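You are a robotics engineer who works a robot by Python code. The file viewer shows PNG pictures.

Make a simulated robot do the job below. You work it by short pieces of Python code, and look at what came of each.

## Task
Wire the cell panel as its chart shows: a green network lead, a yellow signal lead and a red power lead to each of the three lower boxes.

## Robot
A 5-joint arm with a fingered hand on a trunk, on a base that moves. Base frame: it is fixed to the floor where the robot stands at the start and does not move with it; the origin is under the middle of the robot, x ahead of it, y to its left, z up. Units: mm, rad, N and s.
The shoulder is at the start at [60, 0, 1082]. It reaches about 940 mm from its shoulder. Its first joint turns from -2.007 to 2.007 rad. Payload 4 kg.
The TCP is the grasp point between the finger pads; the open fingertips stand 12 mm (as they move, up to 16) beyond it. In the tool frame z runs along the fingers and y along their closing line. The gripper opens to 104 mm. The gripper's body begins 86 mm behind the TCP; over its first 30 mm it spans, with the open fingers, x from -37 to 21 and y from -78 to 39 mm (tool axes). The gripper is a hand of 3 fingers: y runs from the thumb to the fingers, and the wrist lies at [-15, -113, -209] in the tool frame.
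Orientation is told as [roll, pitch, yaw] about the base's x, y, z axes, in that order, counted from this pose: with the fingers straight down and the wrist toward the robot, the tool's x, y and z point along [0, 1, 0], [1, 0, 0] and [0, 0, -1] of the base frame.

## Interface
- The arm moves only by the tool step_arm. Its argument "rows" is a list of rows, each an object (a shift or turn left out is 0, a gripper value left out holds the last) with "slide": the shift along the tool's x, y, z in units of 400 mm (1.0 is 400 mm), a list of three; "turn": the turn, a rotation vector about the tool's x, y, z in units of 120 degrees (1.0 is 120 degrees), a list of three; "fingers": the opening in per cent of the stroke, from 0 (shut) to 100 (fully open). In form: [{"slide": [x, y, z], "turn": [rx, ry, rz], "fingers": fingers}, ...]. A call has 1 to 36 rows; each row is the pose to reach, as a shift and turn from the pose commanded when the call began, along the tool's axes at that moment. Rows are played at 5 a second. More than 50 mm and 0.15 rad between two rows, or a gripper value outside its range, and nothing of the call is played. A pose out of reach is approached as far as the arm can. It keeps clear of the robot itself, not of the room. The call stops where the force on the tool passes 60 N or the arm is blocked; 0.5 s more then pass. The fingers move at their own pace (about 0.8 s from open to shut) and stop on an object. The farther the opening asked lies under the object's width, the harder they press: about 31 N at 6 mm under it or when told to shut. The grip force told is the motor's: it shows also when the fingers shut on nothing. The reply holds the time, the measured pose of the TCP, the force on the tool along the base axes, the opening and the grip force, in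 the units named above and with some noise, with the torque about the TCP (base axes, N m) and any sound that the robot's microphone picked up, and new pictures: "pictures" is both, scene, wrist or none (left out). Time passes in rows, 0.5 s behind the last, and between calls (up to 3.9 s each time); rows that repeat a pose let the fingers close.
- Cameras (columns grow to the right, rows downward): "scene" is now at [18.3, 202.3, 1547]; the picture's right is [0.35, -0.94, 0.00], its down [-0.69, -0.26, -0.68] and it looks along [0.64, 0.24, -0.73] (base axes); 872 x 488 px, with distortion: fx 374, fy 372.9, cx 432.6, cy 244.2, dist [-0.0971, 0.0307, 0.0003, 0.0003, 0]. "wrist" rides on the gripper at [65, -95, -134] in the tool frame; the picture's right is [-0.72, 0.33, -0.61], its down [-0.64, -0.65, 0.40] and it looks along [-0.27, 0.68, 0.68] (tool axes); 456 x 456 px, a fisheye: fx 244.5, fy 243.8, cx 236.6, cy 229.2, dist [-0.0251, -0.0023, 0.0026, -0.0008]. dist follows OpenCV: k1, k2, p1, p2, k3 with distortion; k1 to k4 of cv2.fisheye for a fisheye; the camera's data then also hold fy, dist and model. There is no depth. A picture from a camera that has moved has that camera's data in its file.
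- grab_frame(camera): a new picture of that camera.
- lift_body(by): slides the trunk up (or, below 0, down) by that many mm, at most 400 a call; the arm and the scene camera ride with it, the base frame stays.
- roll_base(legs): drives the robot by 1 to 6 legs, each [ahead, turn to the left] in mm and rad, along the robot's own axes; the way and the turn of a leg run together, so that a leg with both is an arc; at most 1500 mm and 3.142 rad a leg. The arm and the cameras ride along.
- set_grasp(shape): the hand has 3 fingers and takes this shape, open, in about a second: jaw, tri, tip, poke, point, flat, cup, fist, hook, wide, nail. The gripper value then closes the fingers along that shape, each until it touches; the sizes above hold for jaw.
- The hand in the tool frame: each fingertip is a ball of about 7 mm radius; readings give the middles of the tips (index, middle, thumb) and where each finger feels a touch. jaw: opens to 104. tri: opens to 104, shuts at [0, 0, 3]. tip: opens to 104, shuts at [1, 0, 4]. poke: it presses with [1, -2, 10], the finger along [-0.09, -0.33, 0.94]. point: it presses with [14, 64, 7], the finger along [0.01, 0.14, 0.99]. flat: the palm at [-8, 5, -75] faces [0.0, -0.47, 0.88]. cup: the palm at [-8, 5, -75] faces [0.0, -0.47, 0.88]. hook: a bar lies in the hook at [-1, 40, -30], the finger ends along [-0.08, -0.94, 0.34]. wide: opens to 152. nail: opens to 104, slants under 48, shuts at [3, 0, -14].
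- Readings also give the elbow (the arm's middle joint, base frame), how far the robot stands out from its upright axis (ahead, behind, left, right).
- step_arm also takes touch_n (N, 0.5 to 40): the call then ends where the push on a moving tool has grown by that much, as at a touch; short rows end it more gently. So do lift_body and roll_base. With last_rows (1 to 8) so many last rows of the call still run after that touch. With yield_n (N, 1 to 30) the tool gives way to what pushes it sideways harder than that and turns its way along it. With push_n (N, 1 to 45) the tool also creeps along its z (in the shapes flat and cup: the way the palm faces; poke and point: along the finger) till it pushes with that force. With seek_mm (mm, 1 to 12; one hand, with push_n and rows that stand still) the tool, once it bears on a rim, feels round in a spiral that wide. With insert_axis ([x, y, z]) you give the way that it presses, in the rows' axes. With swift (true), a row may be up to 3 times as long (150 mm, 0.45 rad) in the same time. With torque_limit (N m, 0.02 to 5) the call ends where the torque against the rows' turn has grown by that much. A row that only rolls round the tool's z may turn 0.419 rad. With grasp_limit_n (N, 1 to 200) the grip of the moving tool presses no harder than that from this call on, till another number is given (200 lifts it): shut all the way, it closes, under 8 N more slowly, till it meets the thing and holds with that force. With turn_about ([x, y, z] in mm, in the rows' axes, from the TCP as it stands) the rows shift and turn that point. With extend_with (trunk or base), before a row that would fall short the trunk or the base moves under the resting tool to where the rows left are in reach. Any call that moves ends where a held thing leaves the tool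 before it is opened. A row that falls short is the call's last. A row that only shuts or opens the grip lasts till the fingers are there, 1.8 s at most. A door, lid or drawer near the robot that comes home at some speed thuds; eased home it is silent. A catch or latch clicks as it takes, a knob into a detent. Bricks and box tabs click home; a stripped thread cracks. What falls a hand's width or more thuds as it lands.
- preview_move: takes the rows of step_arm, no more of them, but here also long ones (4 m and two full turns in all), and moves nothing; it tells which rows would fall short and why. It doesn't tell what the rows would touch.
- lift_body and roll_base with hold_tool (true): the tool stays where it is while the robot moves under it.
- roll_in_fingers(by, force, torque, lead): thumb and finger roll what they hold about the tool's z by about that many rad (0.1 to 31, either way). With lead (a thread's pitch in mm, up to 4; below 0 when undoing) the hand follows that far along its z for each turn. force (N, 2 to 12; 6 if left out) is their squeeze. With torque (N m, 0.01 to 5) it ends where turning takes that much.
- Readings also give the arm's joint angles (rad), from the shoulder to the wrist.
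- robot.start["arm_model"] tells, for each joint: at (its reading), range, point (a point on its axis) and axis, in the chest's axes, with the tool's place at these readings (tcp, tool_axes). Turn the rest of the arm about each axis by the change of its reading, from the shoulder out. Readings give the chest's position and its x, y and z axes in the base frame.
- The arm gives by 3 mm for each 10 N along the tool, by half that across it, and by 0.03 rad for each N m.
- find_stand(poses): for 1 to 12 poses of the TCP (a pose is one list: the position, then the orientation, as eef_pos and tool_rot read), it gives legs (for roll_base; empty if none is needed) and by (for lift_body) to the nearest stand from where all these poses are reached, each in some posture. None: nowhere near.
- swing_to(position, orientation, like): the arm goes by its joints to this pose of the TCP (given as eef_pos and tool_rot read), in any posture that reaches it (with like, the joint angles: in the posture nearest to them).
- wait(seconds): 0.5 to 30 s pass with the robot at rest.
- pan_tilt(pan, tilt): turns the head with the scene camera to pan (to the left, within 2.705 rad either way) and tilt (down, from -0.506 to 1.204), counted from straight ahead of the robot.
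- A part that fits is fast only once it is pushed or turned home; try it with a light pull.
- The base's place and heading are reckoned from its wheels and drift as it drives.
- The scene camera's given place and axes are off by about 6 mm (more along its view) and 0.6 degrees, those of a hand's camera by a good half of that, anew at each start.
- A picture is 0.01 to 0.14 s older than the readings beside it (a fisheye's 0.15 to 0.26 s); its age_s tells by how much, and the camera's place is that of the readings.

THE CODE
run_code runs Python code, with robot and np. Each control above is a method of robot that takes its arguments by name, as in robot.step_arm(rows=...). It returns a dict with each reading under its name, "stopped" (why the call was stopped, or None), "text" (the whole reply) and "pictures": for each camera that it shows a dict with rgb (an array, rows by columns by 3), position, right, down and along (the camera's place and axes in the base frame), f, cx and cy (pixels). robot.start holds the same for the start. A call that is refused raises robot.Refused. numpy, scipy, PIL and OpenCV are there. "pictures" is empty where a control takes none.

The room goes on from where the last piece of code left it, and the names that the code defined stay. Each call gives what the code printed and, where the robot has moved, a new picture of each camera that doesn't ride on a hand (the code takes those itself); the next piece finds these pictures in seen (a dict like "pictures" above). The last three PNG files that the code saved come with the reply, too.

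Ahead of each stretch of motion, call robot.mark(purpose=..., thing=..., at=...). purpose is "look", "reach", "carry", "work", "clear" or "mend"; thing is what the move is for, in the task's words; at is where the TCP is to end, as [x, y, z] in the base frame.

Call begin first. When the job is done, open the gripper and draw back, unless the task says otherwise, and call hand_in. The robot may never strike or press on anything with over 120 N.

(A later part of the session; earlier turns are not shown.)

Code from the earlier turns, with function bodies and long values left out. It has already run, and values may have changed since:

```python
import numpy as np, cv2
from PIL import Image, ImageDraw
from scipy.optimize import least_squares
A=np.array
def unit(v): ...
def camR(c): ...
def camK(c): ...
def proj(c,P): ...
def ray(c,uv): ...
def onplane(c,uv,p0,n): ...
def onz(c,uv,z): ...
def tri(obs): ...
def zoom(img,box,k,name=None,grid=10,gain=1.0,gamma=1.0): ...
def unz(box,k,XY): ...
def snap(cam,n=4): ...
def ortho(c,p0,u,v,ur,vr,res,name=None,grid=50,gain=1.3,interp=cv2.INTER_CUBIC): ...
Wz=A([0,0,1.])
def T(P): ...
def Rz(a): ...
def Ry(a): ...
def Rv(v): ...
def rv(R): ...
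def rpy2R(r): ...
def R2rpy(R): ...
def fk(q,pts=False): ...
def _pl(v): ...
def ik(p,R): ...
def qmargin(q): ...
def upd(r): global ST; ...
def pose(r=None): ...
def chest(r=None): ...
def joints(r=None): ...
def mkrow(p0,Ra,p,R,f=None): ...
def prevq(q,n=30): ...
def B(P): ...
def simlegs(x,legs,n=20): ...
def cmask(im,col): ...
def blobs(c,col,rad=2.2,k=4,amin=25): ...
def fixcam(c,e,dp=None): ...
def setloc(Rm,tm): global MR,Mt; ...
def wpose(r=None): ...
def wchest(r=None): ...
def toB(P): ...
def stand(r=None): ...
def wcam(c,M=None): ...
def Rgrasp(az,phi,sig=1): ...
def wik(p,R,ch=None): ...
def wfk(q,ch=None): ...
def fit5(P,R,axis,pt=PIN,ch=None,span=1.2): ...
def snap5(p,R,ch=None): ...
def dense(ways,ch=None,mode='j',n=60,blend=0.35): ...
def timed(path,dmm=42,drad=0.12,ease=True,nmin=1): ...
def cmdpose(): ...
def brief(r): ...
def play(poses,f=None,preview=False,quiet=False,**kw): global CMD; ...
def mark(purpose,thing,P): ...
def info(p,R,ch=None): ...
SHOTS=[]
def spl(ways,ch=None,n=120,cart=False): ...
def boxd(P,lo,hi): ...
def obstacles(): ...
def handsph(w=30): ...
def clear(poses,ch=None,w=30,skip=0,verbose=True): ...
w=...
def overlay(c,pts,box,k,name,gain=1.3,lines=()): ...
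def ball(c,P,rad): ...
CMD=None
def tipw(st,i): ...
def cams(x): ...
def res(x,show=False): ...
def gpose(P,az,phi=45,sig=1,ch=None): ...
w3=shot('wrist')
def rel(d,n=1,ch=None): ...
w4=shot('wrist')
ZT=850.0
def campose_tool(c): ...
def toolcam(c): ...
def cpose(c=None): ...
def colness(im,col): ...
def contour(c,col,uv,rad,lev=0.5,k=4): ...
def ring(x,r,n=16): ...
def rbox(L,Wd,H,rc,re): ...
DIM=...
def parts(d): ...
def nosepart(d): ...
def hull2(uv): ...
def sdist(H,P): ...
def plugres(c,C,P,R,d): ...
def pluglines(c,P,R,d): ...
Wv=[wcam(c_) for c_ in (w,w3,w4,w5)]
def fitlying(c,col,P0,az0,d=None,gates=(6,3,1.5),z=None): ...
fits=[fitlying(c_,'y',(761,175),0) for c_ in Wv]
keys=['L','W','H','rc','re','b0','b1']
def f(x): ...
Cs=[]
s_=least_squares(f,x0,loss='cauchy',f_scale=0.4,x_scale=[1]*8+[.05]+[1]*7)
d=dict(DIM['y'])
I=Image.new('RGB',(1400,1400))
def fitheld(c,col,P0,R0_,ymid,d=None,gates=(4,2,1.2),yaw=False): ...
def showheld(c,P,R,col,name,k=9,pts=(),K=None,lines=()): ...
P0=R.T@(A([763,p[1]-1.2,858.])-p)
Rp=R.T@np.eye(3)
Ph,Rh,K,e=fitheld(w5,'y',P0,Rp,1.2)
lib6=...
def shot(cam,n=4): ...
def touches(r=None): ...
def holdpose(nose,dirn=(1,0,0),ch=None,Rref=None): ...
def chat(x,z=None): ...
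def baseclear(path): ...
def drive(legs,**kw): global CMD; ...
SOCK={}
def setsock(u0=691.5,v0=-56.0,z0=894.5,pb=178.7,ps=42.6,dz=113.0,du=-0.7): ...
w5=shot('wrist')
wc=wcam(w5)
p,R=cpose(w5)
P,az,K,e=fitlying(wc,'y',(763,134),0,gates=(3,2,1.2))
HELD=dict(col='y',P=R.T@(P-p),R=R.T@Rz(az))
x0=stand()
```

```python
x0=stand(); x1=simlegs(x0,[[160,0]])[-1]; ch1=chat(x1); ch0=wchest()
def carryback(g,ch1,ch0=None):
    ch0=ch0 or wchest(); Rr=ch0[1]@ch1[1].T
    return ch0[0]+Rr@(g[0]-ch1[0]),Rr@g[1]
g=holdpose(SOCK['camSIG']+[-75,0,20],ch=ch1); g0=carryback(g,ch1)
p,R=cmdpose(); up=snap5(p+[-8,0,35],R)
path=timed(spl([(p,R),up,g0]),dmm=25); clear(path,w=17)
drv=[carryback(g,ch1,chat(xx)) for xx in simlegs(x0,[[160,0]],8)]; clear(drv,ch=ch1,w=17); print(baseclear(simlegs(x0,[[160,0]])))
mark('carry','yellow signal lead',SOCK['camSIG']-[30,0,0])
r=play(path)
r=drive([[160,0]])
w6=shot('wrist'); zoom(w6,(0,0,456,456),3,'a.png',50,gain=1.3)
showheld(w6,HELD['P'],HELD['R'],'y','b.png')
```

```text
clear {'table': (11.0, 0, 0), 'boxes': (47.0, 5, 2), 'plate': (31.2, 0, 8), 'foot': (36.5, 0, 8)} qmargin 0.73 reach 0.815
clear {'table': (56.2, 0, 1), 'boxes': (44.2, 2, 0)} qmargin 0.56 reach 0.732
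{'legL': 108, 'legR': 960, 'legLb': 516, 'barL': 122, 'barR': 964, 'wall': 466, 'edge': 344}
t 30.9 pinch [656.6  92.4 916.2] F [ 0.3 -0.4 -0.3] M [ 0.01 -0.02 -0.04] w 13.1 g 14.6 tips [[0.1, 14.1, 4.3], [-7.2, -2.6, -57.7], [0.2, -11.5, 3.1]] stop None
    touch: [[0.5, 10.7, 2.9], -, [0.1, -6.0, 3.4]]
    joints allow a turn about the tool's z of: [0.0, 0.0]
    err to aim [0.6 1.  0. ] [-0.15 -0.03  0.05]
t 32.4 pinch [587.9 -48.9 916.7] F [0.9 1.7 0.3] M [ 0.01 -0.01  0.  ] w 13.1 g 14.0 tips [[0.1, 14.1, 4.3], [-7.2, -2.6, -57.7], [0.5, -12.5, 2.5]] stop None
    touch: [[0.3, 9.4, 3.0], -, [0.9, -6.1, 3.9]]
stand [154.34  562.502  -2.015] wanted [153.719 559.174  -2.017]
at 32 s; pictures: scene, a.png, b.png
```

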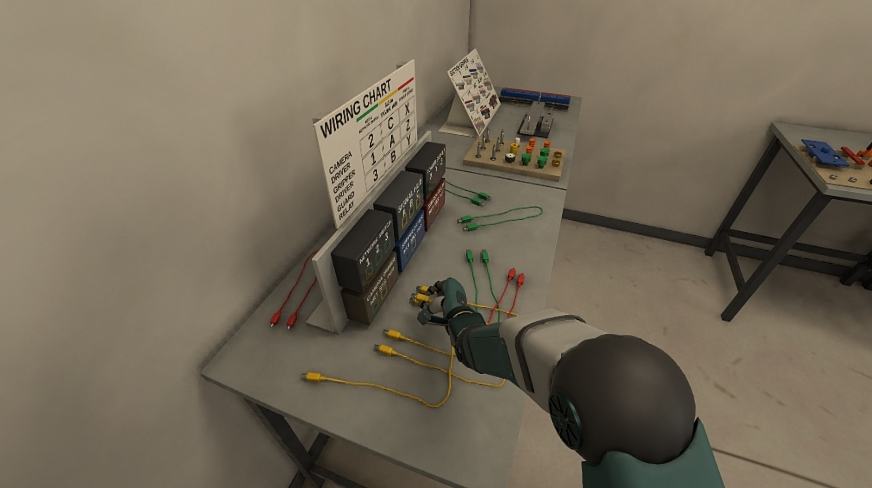

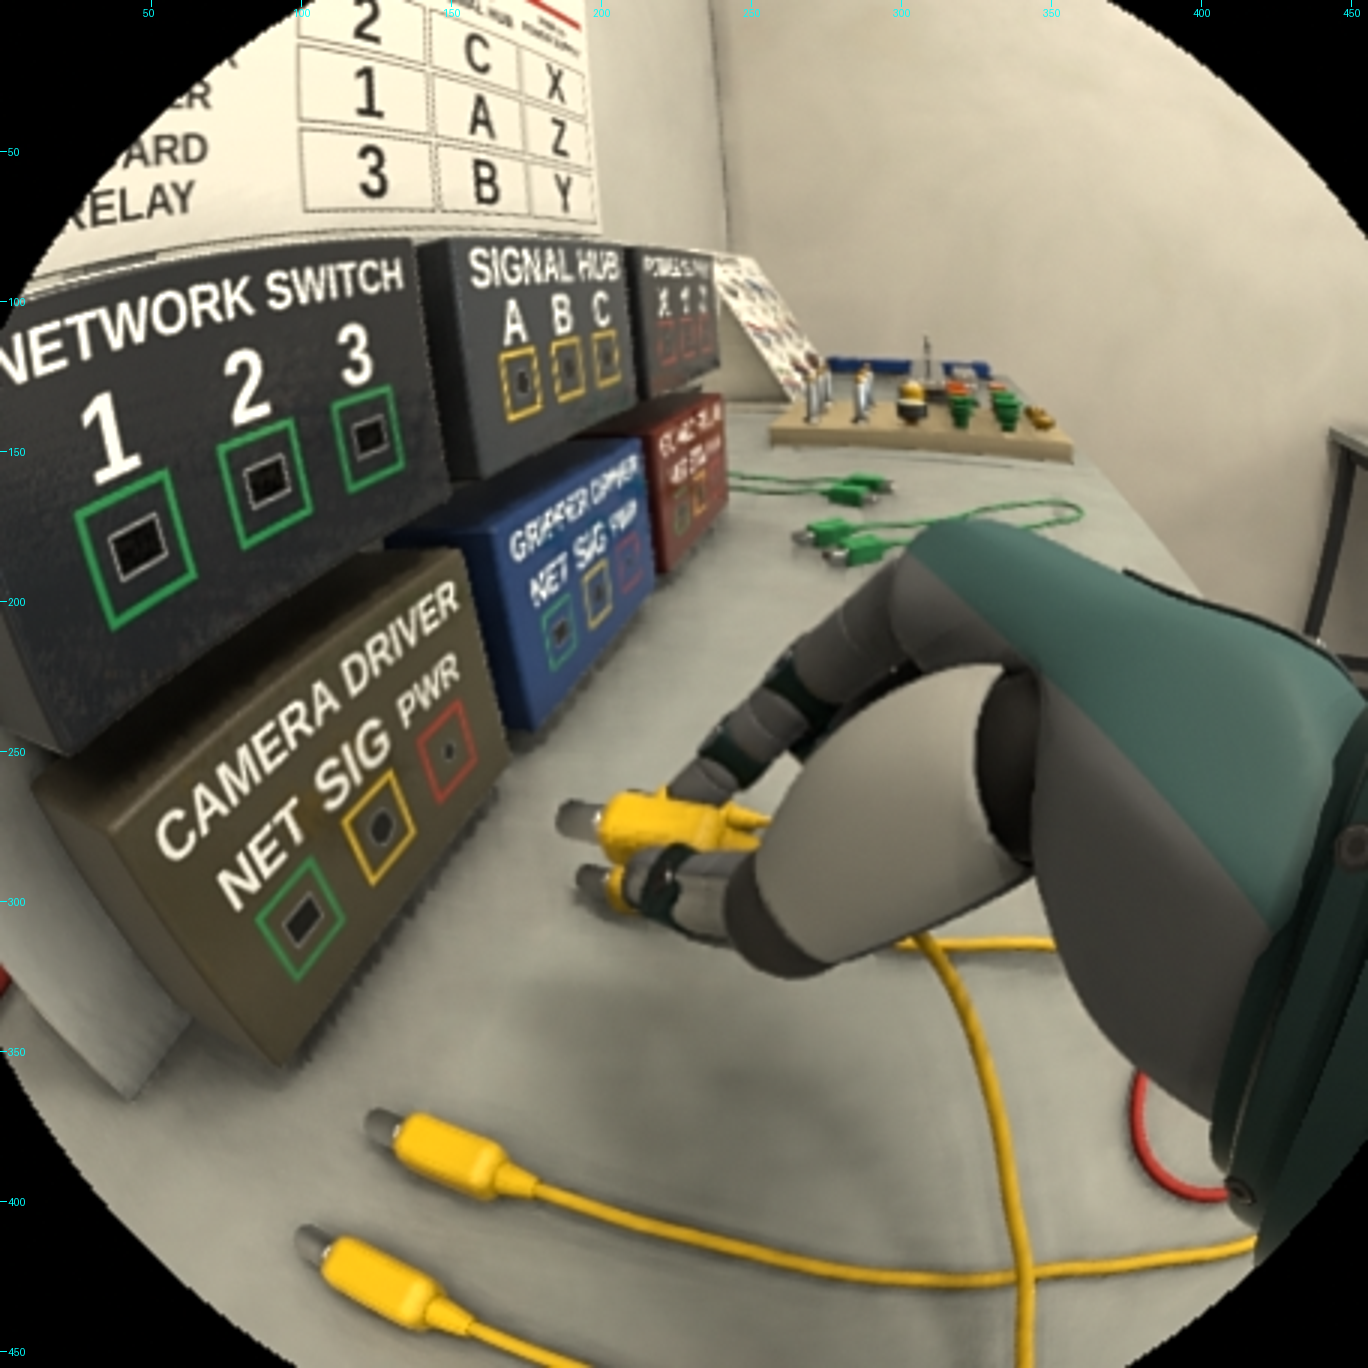

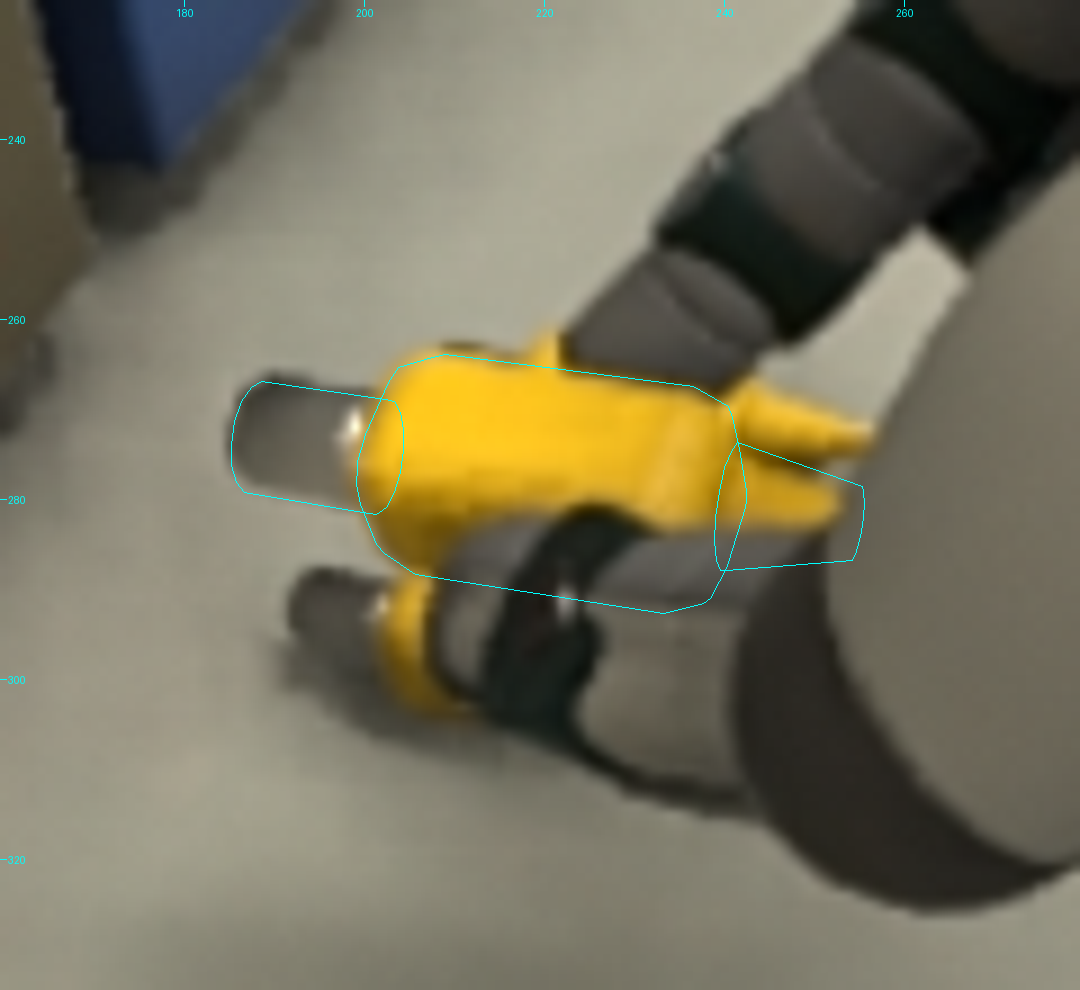

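```python
w6=shot('wrist',6); s6=shot('scene'); wc=wcam(w6)
ortho(wc,[691,0,0],[0,1,0],[0,0,1],(40,-330),(1090,850),0.25,'a.png',20,gain=1.5)
ortho(wc,[691,0,0],[0,1,0],[0,0,1],(10,-120),(915,875),0.1,'b.png',10,gain=1.5)
ortho(wc,[691,0,0],[0,1,0],[0,0,1],(10,-120),(1030,985),0.1,'c.png',10,gain=1.5)
```

```text
at 32 s; pictures: a.png, b.png, c.png
```

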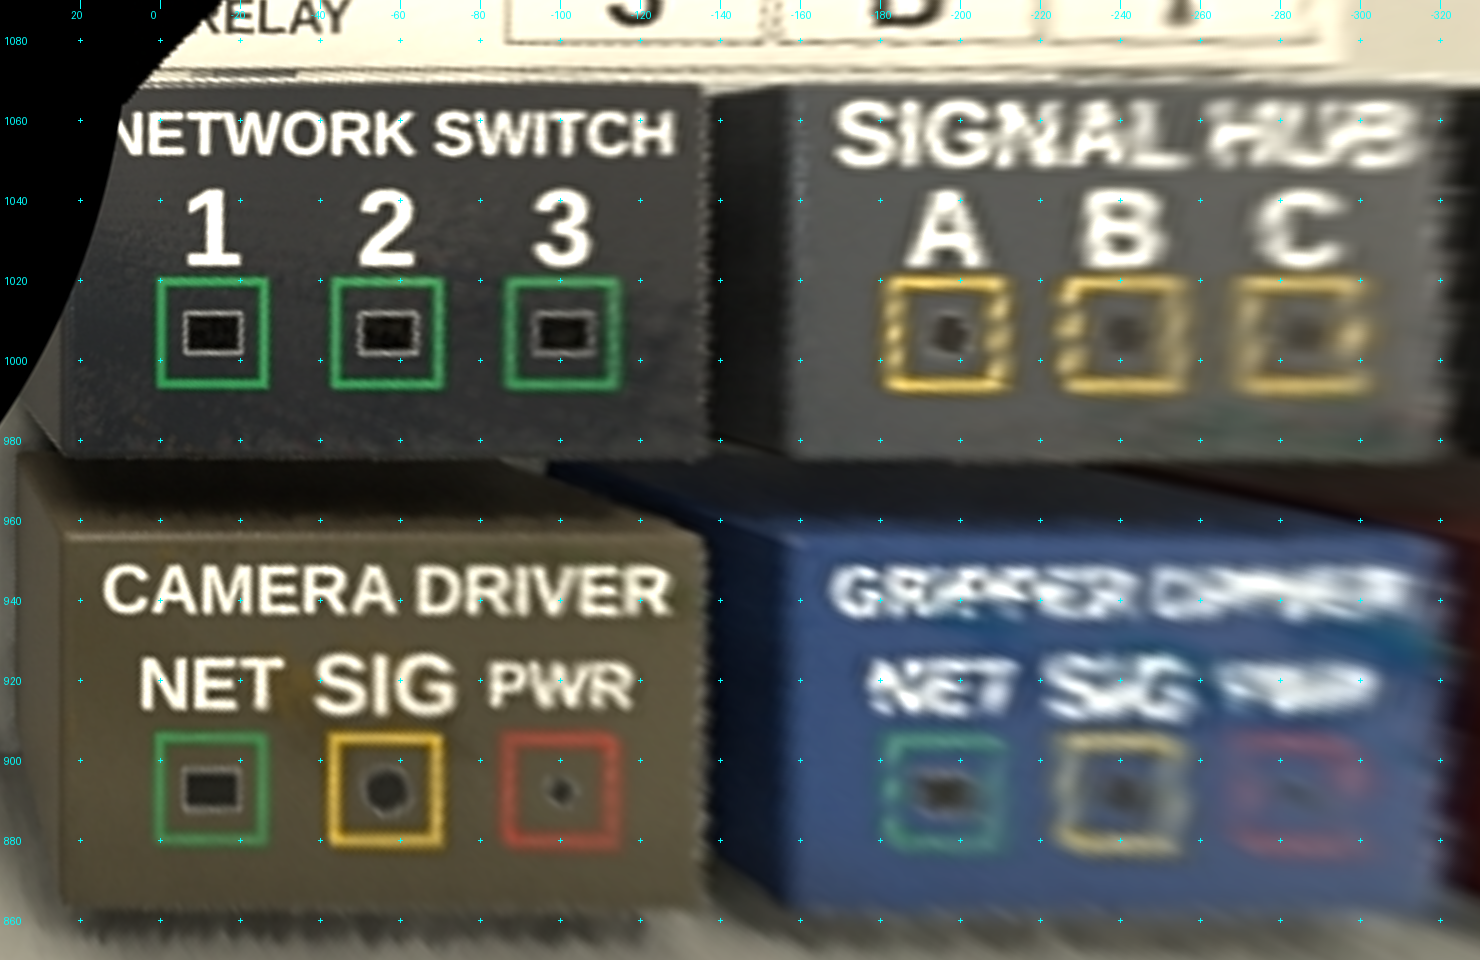

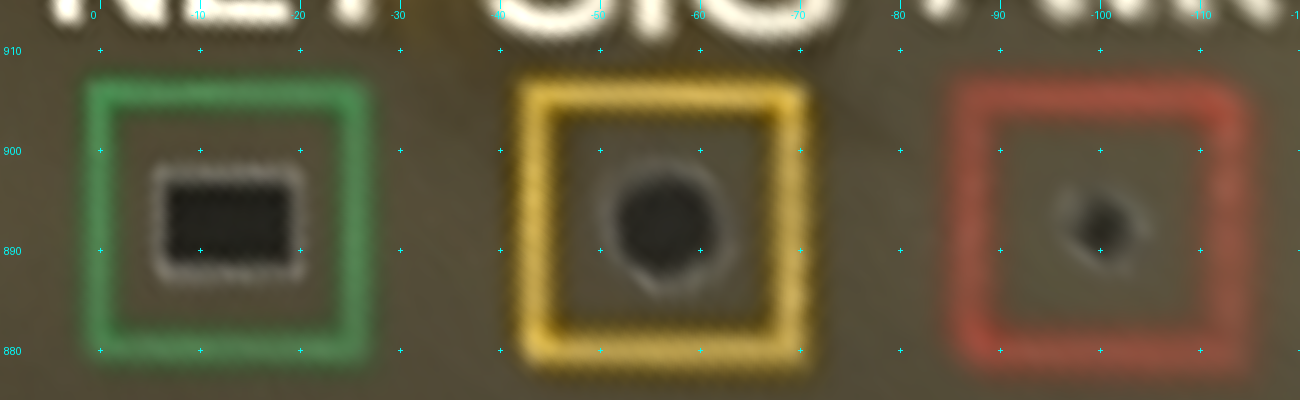

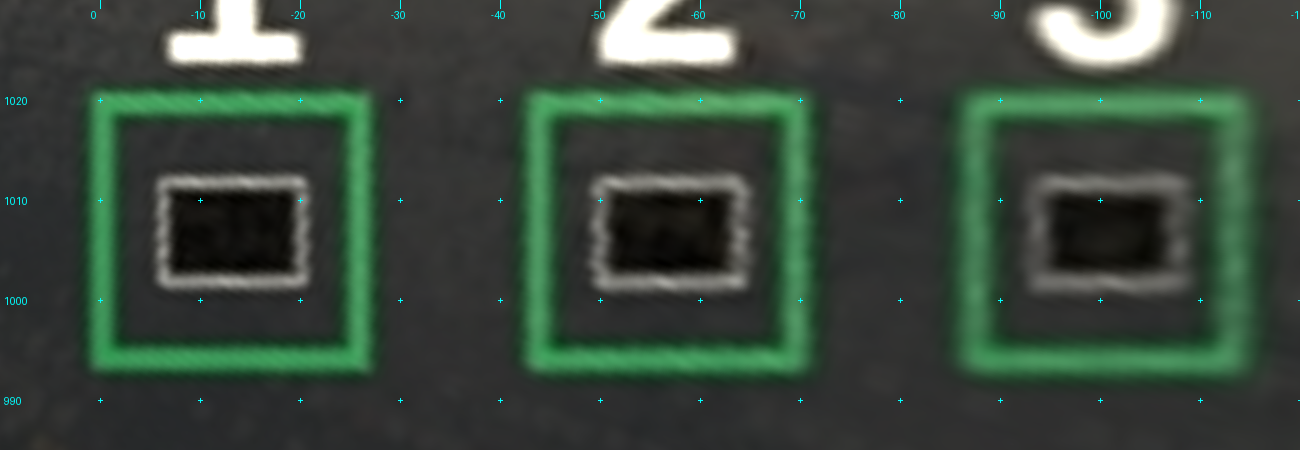

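```python
lib7=r'''
PAN=dict(u0=691.0,v0=-56.5,z0=892.8,pb=180.0,ps=43.0,dz=113.0,fs=12.6)
SNAMES=[(b,j,k) for b in range(3) for j in range(3) for k in range(2)]
def sname(b,j,k): return ('123','ABC','XYZ')[b][j] if k else ('cam','grip','guard')[b]+('NET','SIG','PWR')[j]
def scen(b,j,k,pn=None):
    pn=pn or PAN; return A([pn['u0'],pn['v0']-b*pn['pb']-(j-1)*pn['ps'],pn['z0']+k*pn['dz']])
def setsock():
    for s in SNAMES: SOCK[sname(*s)]=scen(*s)
def chroma(im):
    r,g,b=im[...,0],im[...,1],im[...,2]; return np.stack([g-(r+b)/2,(r+g)/2-b,r-(g+b)/2],-1)
def samp(im,uv):
    sh=uv.shape[:-1]; u=uv.reshape(-1,1,2).astype(np.float32)
    out=np.concatenate([cv2.remap(im,u[i:i+30000,:,0],u[i:i+30000,:,1],cv2.INTER_CUBIC) for i in range(0,len(u),30000)])
    return out.reshape(sh+im.shape[2:])
FS=[]
for s in SNAMES:
    for ax,sg in ((1,1),(1,-1),(2,1),(2,-1)):
        for t in np.linspace(-.72,.72,7):
            o=np.zeros(3); o[ax]=sg; o[3-ax]=t; n=np.zeros(3); n[ax]=1; FS.append((s,o,n,s[0] if s[2] else s[1]))
FO=A([f[1] for f in FS]); FN=A([f[2] for f in FS]); FC=A([f[3] for f in FS]); FI=A([f[0] for f in FS])
def fpts(pn=None):
    pn=pn or PAN
    return np.stack([np.full(len(FI),pn['u0']),pn['v0']-FI[:,0]*pn['pb']-(FI[:,1]-1)*pn['ps'],pn['z0']+FI[:,2]*pn['dz']],1)+FO*pn['fs']
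def movecam(c,x):
    d=dict(c); R=Rv(x[3:6])
    for k in ('right','down','along'): d[k]=R@c[k]
    d['position']=c['position']+x[:3]; return d
def inview(c,uv):
    h,w_=c['rgb'].shape[:2]; ok=(uv[...,0]>3)&(uv[...,0]<w_-4)&(uv[...,1]>3)&(uv[...,1]<h-4)
    if c['model']=='fisheye': ok&=np.hypot(uv[...,0]-c['cx'],uv[...,1]-c['cy'])<258
    return ok
def ridges(c,ch,pn=None,half=4.0):
    P=fpts(pn); uv=proj(c,P); ta=proj(c,P+np.cross(FN,[1,0,0]))-uv; ta/=np.linalg.norm(ta,axis=1)[:,None]; nn=np.stack([ta[:,1],-ta[:,0]],1)
    sc=((proj(c,P+FN)-uv)*nn).sum(1); ok=inview(c,uv)&(np.abs(sc)>0.42)
    ts=np.linspace(-1,1,21); hw=np.maximum(half*np.abs(sc),2.8)
    G=uv[:,None]+nn[:,None]*(ts[None]*hw[:,None])[...,None]
    S=np.mean([samp(ch,G+ta[:,None]*o) for o in (-.7,0,.7)],0); S=S[np.arange(len(P)),:,FC]
    e0=S[:,:2].mean(1); e1=S[:,-2:].mean(1); bg=np.maximum(e0,e1); pk=S.max(1); am=S.argmax(1)
    amp=pk-bg; ok&=(amp>7)&(np.abs(e0-e1)<0.7*amp)&(am>2)&(am<18)
    Wt=np.clip(S-(bg+0.35*amp)[:,None],0,None); cen=(Wt*ts).sum(1)/(Wt.sum(1)+1e-9)
    return np.where(ok)[0],(uv+nn*(cen*hw)[:,None])[ok],nn[ok]
def coarse(c,ch,rng=14):
    P=fpts(); uv=proj(c,P); sc=np.linalg.norm(proj(c,P+FN)-uv,axis=1); ok=inview(c,uv)&(sc>0.55)
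    hp=ch-cv2.GaussianBlur(ch,(0,0),3); hp=np.clip(hp,-15,15); best=(-1e9,None)
    for du in np.arange(-rng,rng+1,2.):
        g=np.arange(-rng,rng+1,1.5); gz=np.arange(-6,6.1,1.5); D=A([[du,a,b] for a in g for b in gz])
        S=samp(hp,proj(c,(P[ok][None,::2]+D[:,None]).reshape(-1,3)).reshape(len(D),-1,2)); S=S[:,np.arange(S.shape[1]),FC[ok][::2]].mean(1)
        if S.max()>best[0]: best=(S.max(),D[S.argmax()])
    return best
def panelfix(c,rng=14,rot=0.004,verbose=True):
    """returns the camera corrected so that it fits the panel, and the correction"""
    ch=chroma(np.asarray(c['rgb'],np.float32)); x=np.zeros(6)
    if rng: x[:3]=-coarse(c,ch,rng)[1]
    P=fpts()
    for it in range(5):
        I,uv,nn=ridges(movecam(c,x),ch)
        f=lambda y:np.r_[((proj(movecam(c,y),P[I])-uv)*nn).sum(1)/0.35,y[:3]/30,y[3:5]/rot*1.5,y[5]/0.02]
        s=least_squares(f,x,loss='cauchy',f_scale=3 if it<2 else 1.0,x_scale=[1,1,1,.005,.005,.005]); x=s.x
    e=np.abs(s.fun[:len(I)])*.35
    sd=np.sqrt(np.diag(np.linalg.inv(s.jac.T@s.jac)))
    if verbose: print('panel n',len(I),'med px %.2f'%np.median(e),'shift',x[:3].round(1),'rot',np.degrees(x[3:]).round(2),'sd',sd[:3].round(2))
    return movecam(c,x),x,(I,uv,nn)
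def frames(names=None):
    return [[SOCK[k]+A([0,a,b])*PAN['fs'] for a,b in ((1,1),(1,-1),(-1,-1),(-1,1),(1,1))] for k in (names or SOCK)]
'''
open('lib7.py','w').write(lib7); exec(lib7); setsock()
wc=wcam(w6); cf,xx,(I,uv,nn)=panelfix(wc)
keys=['pb','dz','fs']
def f(y):
    pn=dict(PAN); pn.update(zip(keys,y[6:])); return ((proj(movecam(wc,y[:6]),fpts(pn)[I])-uv)*nn).sum(1)/0.35
s_=least_squares(f,np.r_[xx,[PAN[k] for k in keys]],loss='cauchy',x_scale=[1,1,1,.005,.005,.005,1,1,1]); print(s_.x[:3],np.degrees(s_.x[3:6]),s_.x[6:],np.median(np.abs(s_.fun))*.35)
overlay(cf,[],(0,90,250,340),5,'a.png',lines=frames())
```

```text
panel n 265 med px 0.06 shift [ 1.6 -2.  -1. ] rot [-0.06  0.2   0.24] sd [0.24 0.15 0.18]
[ 1.609 -2.019 -1.062] [-0.068  0.193  0.225] [180.046 112.948  12.627] 0.04767111821834197
at 32 s; pictures: a.png
```

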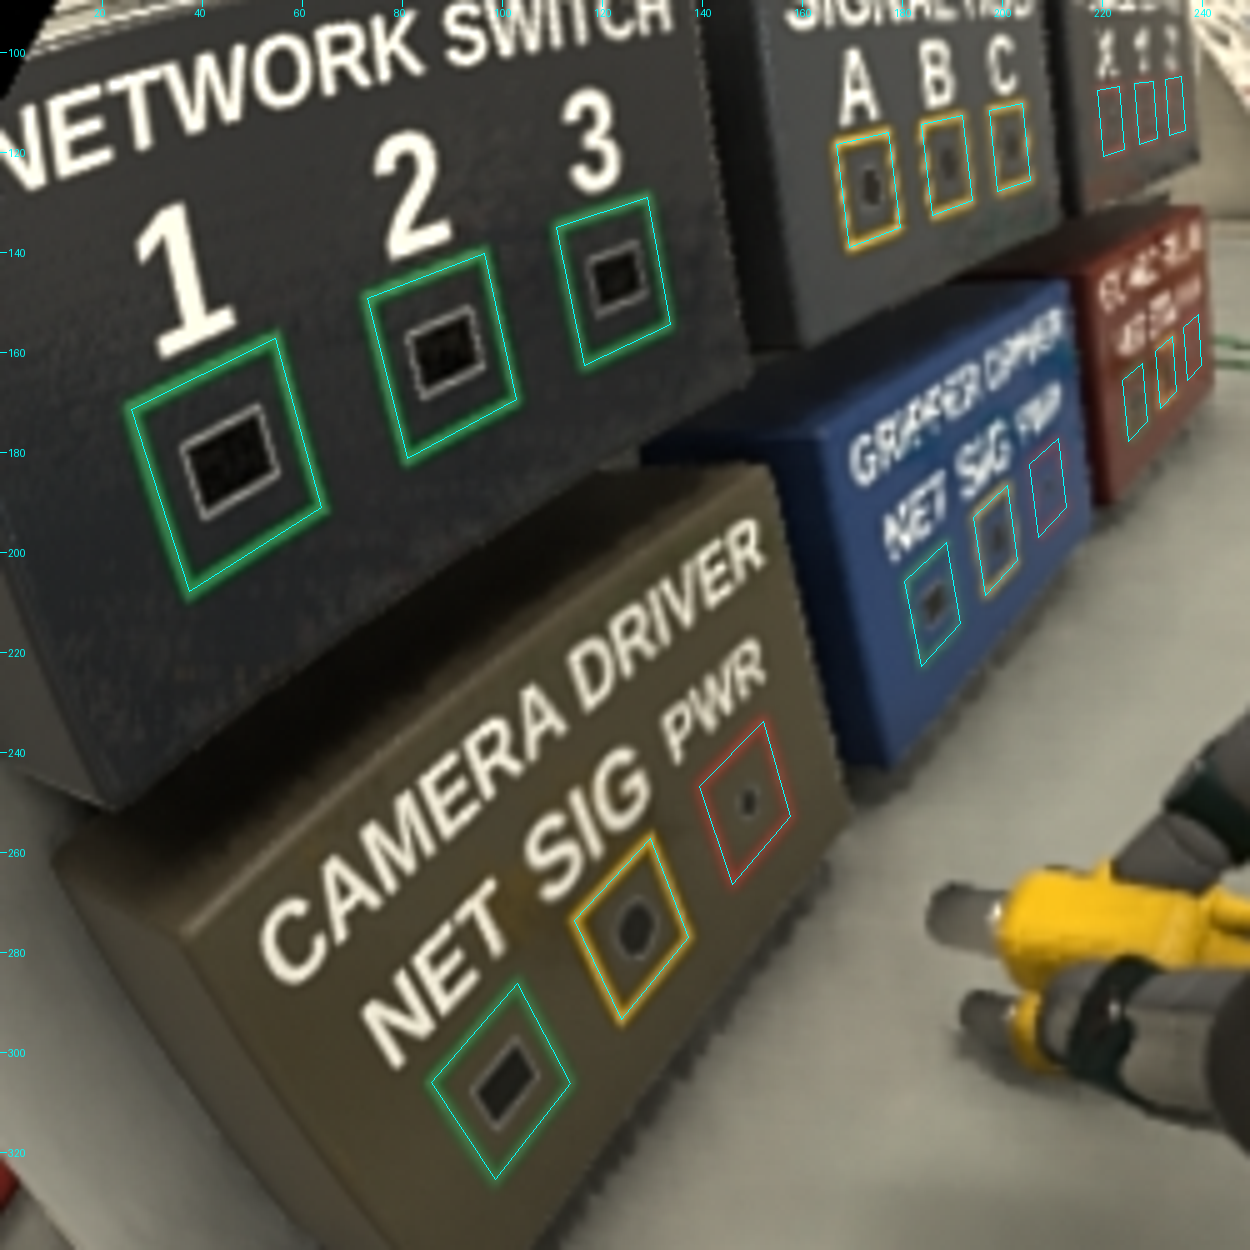

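```python
lib8=r'''
def reloc(c=None,rng=8,verbose=True):
    """update the base->world map from a wrist picture of the panel"""
    c=c or shot('wrist'); wc=wcam(c); cf,x,_=panelfix(wc,rng,verbose=verbose)
    Rd=Rz(x[5]); pc,Rc=cpose(c)
    pn=cf['position']+Rv(x[3:])@(pc-wc['position'])   # where the TCP really is
    setloc(Rd@MR,Rd@(Mt-pc)+pn); c['M']=(MR.copy(),Mt.copy()); c['fix']=cf; c['tool']=(pn,Rv(x[3:])@Rc)
    return c
def nosew(c):
    p,R=c['tool']; d=DIM[HELD['col']]
    return p+R@(HELD['P']+HELD['R'][:,0]*(d['L']/2+d['nl'])),R@HELD['R']
def showins(c,sock,name='a.png',k=9):
    p,R=c['tool']; box=(140,215,280,335)
    overlay(c['fix'],[SOCK[sock]],box,k,name,lines=frames([sock])+pluglines(c['fix'],p+R@HELD['P'],R@HELD['R'],DIM[HELD['col']]),gain=1.4)
    n,Rp=nosew(c); print('nose - socket',(n-SOCK[sock]).round(2),'axis',Rp[:,0].round(3),'roll %.1f'%np.degrees(np.arctan2(Rp[2,1],Rp[2,2])))
def refit(c,gates=(2.5,1.5,1.0)):
    P,R,K,e=fitheld(c,HELD['col'],HELD['P'],HELD['R'],HELD['P'][1],gates=gates)
    print('in hand: moved',(HELD['R'].T@(P-HELD['P'])).round(2),'pitch %.1f'%np.degrees(rv(R@HELD['R'].T)[1]),'n',len(K),'e %.2f'%e); return P,R
'''
open('lib8.py','w').write(lib8); exec(lib8)
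PAN.update(z0=893.9,fs=12.62); setsock()
reloc(w6); showins(w6,'camSIG'); refit(w6)
g=holdpose(SOCK['camSIG']+[-8,0,0]); mid=holdpose(SOCK['camSIG']+[-30,0,3])
path=timed(spl([cmdpose(),mid[:2],g[:2]],cart=True),dmm=18); clear(path,w=17)
r=play(path)
w7=reloc(); showins(w7,'camSIG'); refit(w7)
```

```text
panel n 265 med px 0.05 shift [ 1.5 -2.   0.1] rot [-0.06  0.2   0.24] sd [0.23 0.15 0.17]
nose - socket [-72.48   1.71  20.19] axis [ 1.     0.004 -0.005] roll -11.0
in hand: moved [-0.1   0.01  0.67] pitch 0.2 n 76 e 0.25
clear {'table': (38.9, 5, 0), 'boxes': (25.0, 5, 1)} qmargin 0.81 reach 0.818
t 34.1 pinch [654.2 -54.  895. ] F [-0.  -0.3 -0.3] M [ 0.04 -0.02  0.  ] w 13.1 g 14.0 tips [[0.1, 14.1, 4.3], [-7.2, -2.6, -57.7], [0.5, -12.5, 2.5]] stop None
    touch: [[-0.4, 10.7, 2.7], -, [1.0, -5.9, 3.1]]
    joints allow a turn about the tool's z of: [0.0, 0.0]
    err to aim [ 0.7 -0.2 -1.1] [ 0.22 -0.03 -0.09]
panel n 221 med px 0.06 shift [-3.6  1.  -0.6] rot [-0.45  0.23  0.03] sd [0.14 0.09 0.08]
nose - socket [-9.25  0.6  -1.88] axis [ 1.     0.001 -0.005] roll 0.6
in hand: moved [ 0.32 -0.03 -0.14] pitch 5.3 n 105 e 0.39
at 34 s; pictures: scene, a.png
```

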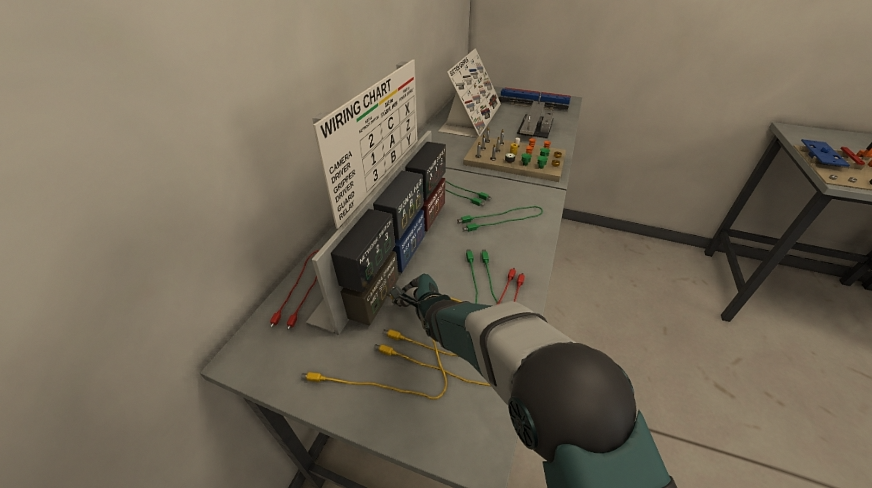

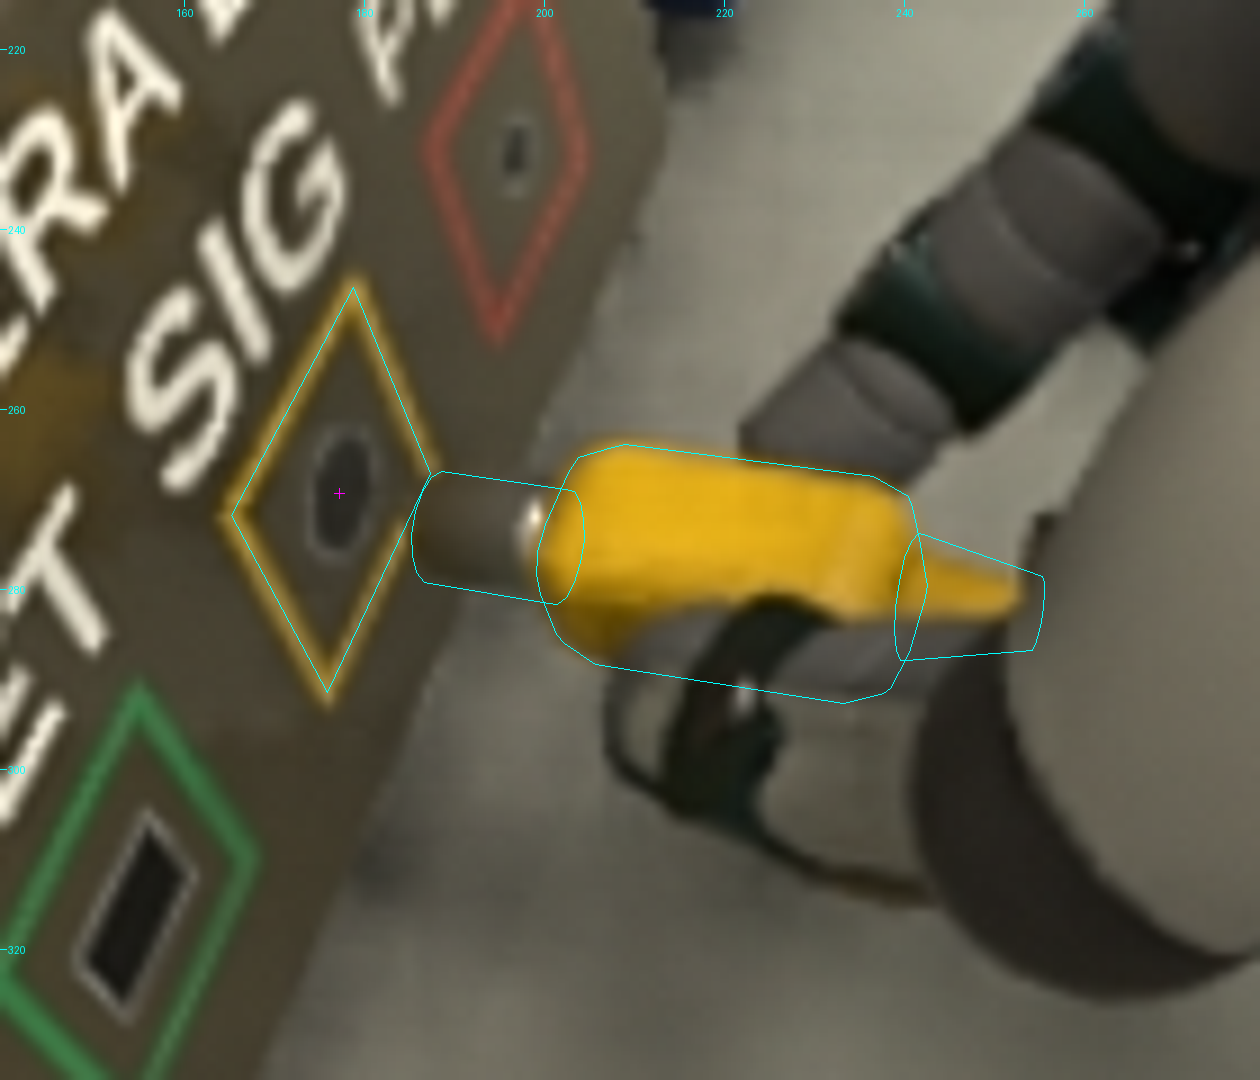

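```python
def sync(c):
    global CMD
    p,R=c['tool']; CMD=(toB(p),MR.T@R)
sync(w7)
mark('work','yellow signal lead',SOCK['camSIG']-[17,0,0])
poses=[holdpose(SOCK['camSIG']+[d,0,0])[:2] for d in (-6,-3,-1,1,3,5,7,9,11,13,15)]
r=play(poses,touch_n=6)
w8=reloc(); showins(w8,'camSIG')
```

```text
t 36.5 pinch [665.  -54.7 896.7] F [-2.1 -0.1 -0.8] M [-0.01  0.01 -0.01] w 12.1 g 30.7 tips [[0.6, 12.8, 3.1], [-7.2, -2.6, -57.7], [-0.7, -10.3, 1.6]] stop stopped in row 9: the force on the tool changed by as much as was asked; the commanded pose now lies on the row's line, as far along as the tool got
    touch: [[0.4, 10.0, 3.3], -, [0.8, -5.9, 2.0]]
    joints allow a turn about the tool's z of: [0.0, 0.0]
    stopped in row 9: the force on the tool changed by as much as was asked; the commanded pose now lies on the row's line, as far along as the tool got
    err to aim [-11.5  -0.6   0.4] [-0.59  0.05 -0.33]
panel n 209 med px 0.07 shift [ 4.4 -0.2 -0.6] rot [-0.01  0.27 -0.01] sd [0.12 0.08 0.07]
nose - socket [ 6.78 -1.08 -0.67] axis [ 1.    -0.007 -0.007] roll 3.5
at 36 s; pictures: scene, a.png
```

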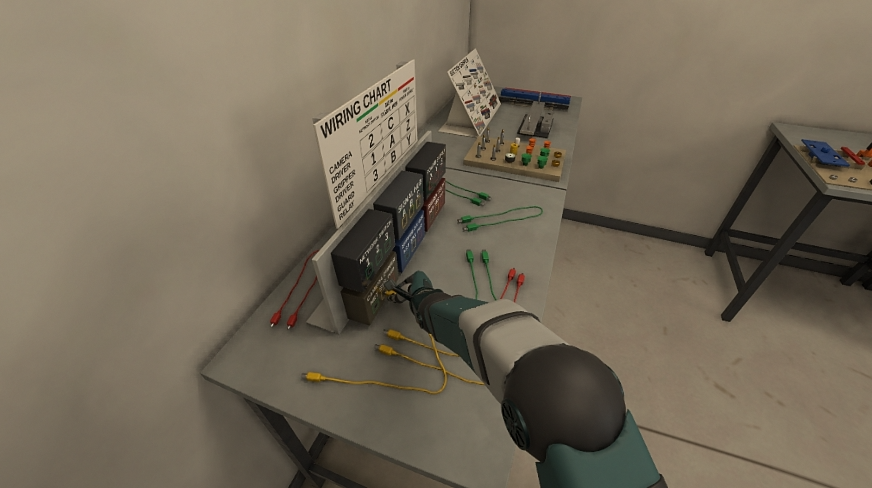

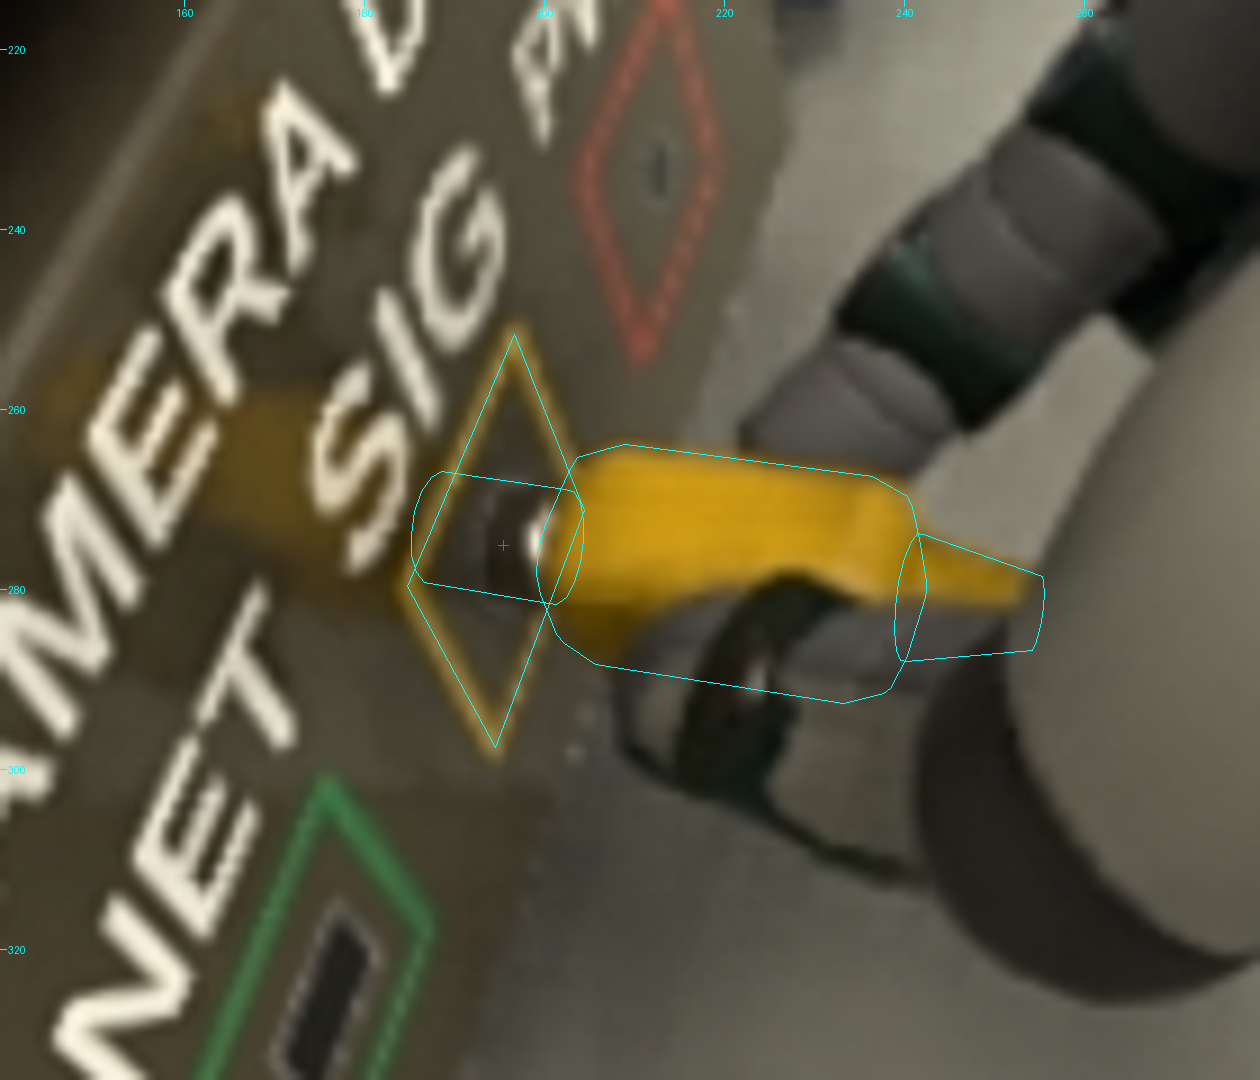

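```python
sync(w8); n0,Rp=nosew(w8)
poses=[holdpose(n0+[d,0,0],Rp[:,0])[:2] for d in (1.5,3,4.5,6,7.5,9,10.5,12)]
r=play(poses,touch_n=16)
w9=reloc(); showins(w9,'camSIG')
```

```text
t 38.6 pinch [670.  -56.  896.3] F [-6.9 -2.5  0.1] M [-0.01  0.02 -0.06] w 12.0 g 30.7 tips [[0.6, 13.7, 2.8], [-7.2, -2.6, -57.7], [-2.5, -9.0, 2.0]] stop stopped in row 8: the force on the tool changed by as much as was asked; the commanded pose now lies on the row's line, as far along as the tool got
    touch: [[0.2, 9.9, 2.6], -, [-1.2, -6.3, 2.8]]
    joints allow a turn about the tool's z of: [0.0, 0.0]
    stopped in row 8: the force on the tool changed by as much as was asked; the commanded pose now lies on the row's line, as far along as the tool got
    err to aim [-10.3  -1.    0.5] [ 0.07 -0.09 -0.62]
panel n 207 med px 0.07 shift [-0.3  1.4  0.1] rot [ 0.01  0.39 -0.09] sd [0.11 0.08 0.07]
nose - socket [ 9.45 -1.96 -0.5 ] axis [ 1.    -0.017 -0.012] roll 5.4
at 39 s; pictures: scene, a.png
```

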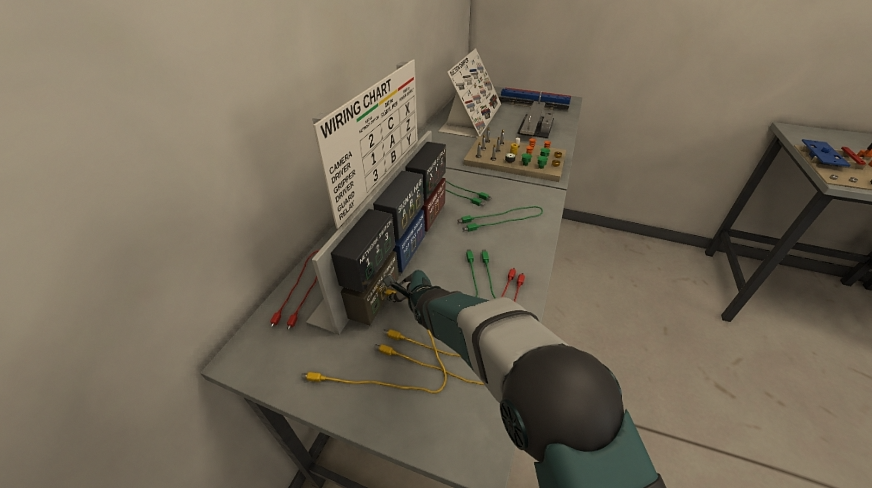

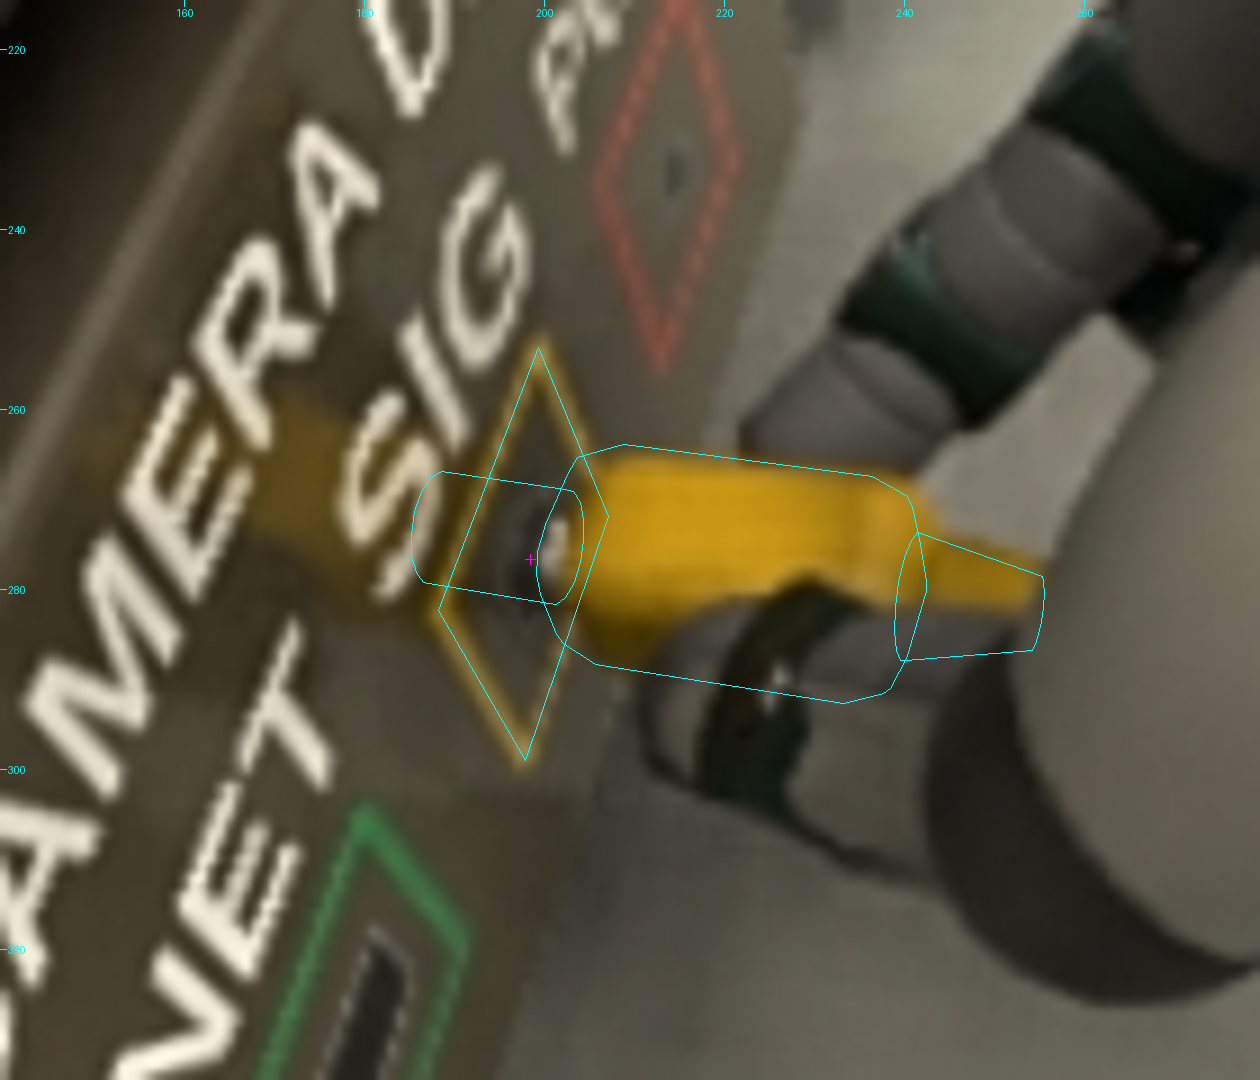

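```python
def fitin(c,sock,col,gap0=3.0,show=None,roll=0.0,gates=(4,2,1.2),k=12):
    d=DIM[col]; cf=c['fix']; S=SOCK[sock]
    def mk(x):
        R=Rz(x[1])@Rv([roll,0,0]); return S-R[:,0]*(x[0]+d['L']/2),R
    x=A([gap0,0.]); uv=proj(cf,mk(x)[0]); C=contour(cf,col,uv,45)
    for g in gates:
        K=C[np.abs(plugres(cf,C,*mk(x),d))<g]
        s=least_squares(lambda y:np.r_[plugres(cf,K,*mk(y),d),y[1]/0.1],x,loss='cauchy',f_scale=g/4,x_scale=[1,.05]); x=s.x
    print(sock,'gap %.2f yaw %.1f n %d e %.2f'%(x[0],np.degrees(x[1]),len(K),np.abs(s.fun).mean()))
    if show:
        box=(uv[0]-45,uv[1]-32,uv[0]+40,uv[1]+32); I=overlay(cf,[S],box,k,None,lines=frames([sock])+pluglines(cf,*mk(x),d),gain=1.6); D=ImageDraw.Draw(I)
        for a in (K-np.round(box[:2])+.5)*k: D.point(tuple(a),fill=(255,0,0))
        J=zoom(cf,box,k,None,0,gain=1.8); O=Image.new('RGB',(I.width,I.height*2)); O.paste(I,(0,0)); O.paste(J,(0,I.height)); O.save(show)
    return x
fitin(w8,'camSIG','y',5,'a.png'); w9=reloc(); fitin(w9,'camSIG','y',4,'b.png')
print(ST['text'])
```

```text
camSIG gap 4.92 yaw 2.5 n 100 e 0.44
panel n 206 med px 0.07 shift [ 1.  -0.   0.3] rot [0.01 0.39 0.  ] sd [0.11 0.08 0.07]
camSIG gap 3.87 yaw 4.6 n 94 e 0.48
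clock: 38.6
eef_pos: [493.8, 443.4, 899.1]
tool_rot: [0.821, 0.095, -0.85]
force: [-2.9, -6.8, 0.1]
moment: [-0.02, 0.01, -0.06]
grip_width: 12.0
grasp_force: 30.7
shape: tip
fingertips: [[0.6, 13.7, 2.8], [-7.2, -2.6, -57.7], [-2.5, -9.0, 2.0]]
touch: [[0.2, 9.9, 2.6], -, [-1.2, -6.3, 2.8]]
joint angles: [-1.162, 0.953, 0.0, 1.34, 0.0, -0.082, 1.141]
elbow: [16.5, 422.6, 1249.1]
joints allow a turn about the tool's z of: [0.0, 0.0]
trunk travel left (down, up): [-595.0, 395.0]
robot x, y, heading: [-305.4, 487.9, -1.19]
stands out: [403.0, 286.0, 747.0, 326.0]
chest position: [-304.6, 487.6, 1082.5]
chest axes: [[0.3663, -0.9305, -0.0005], [0.9305, 0.3663, 0.0003], [-0.0001, -0.0005, 1.0]]
head pan, tilt: [0.798, 0.719]
stopped in row 8: the force on the tool changed by as much as was asked; the commanded pose now lies on the row's line, as far along as the tool got
at 39 s; pictures: a.png, b.png
```

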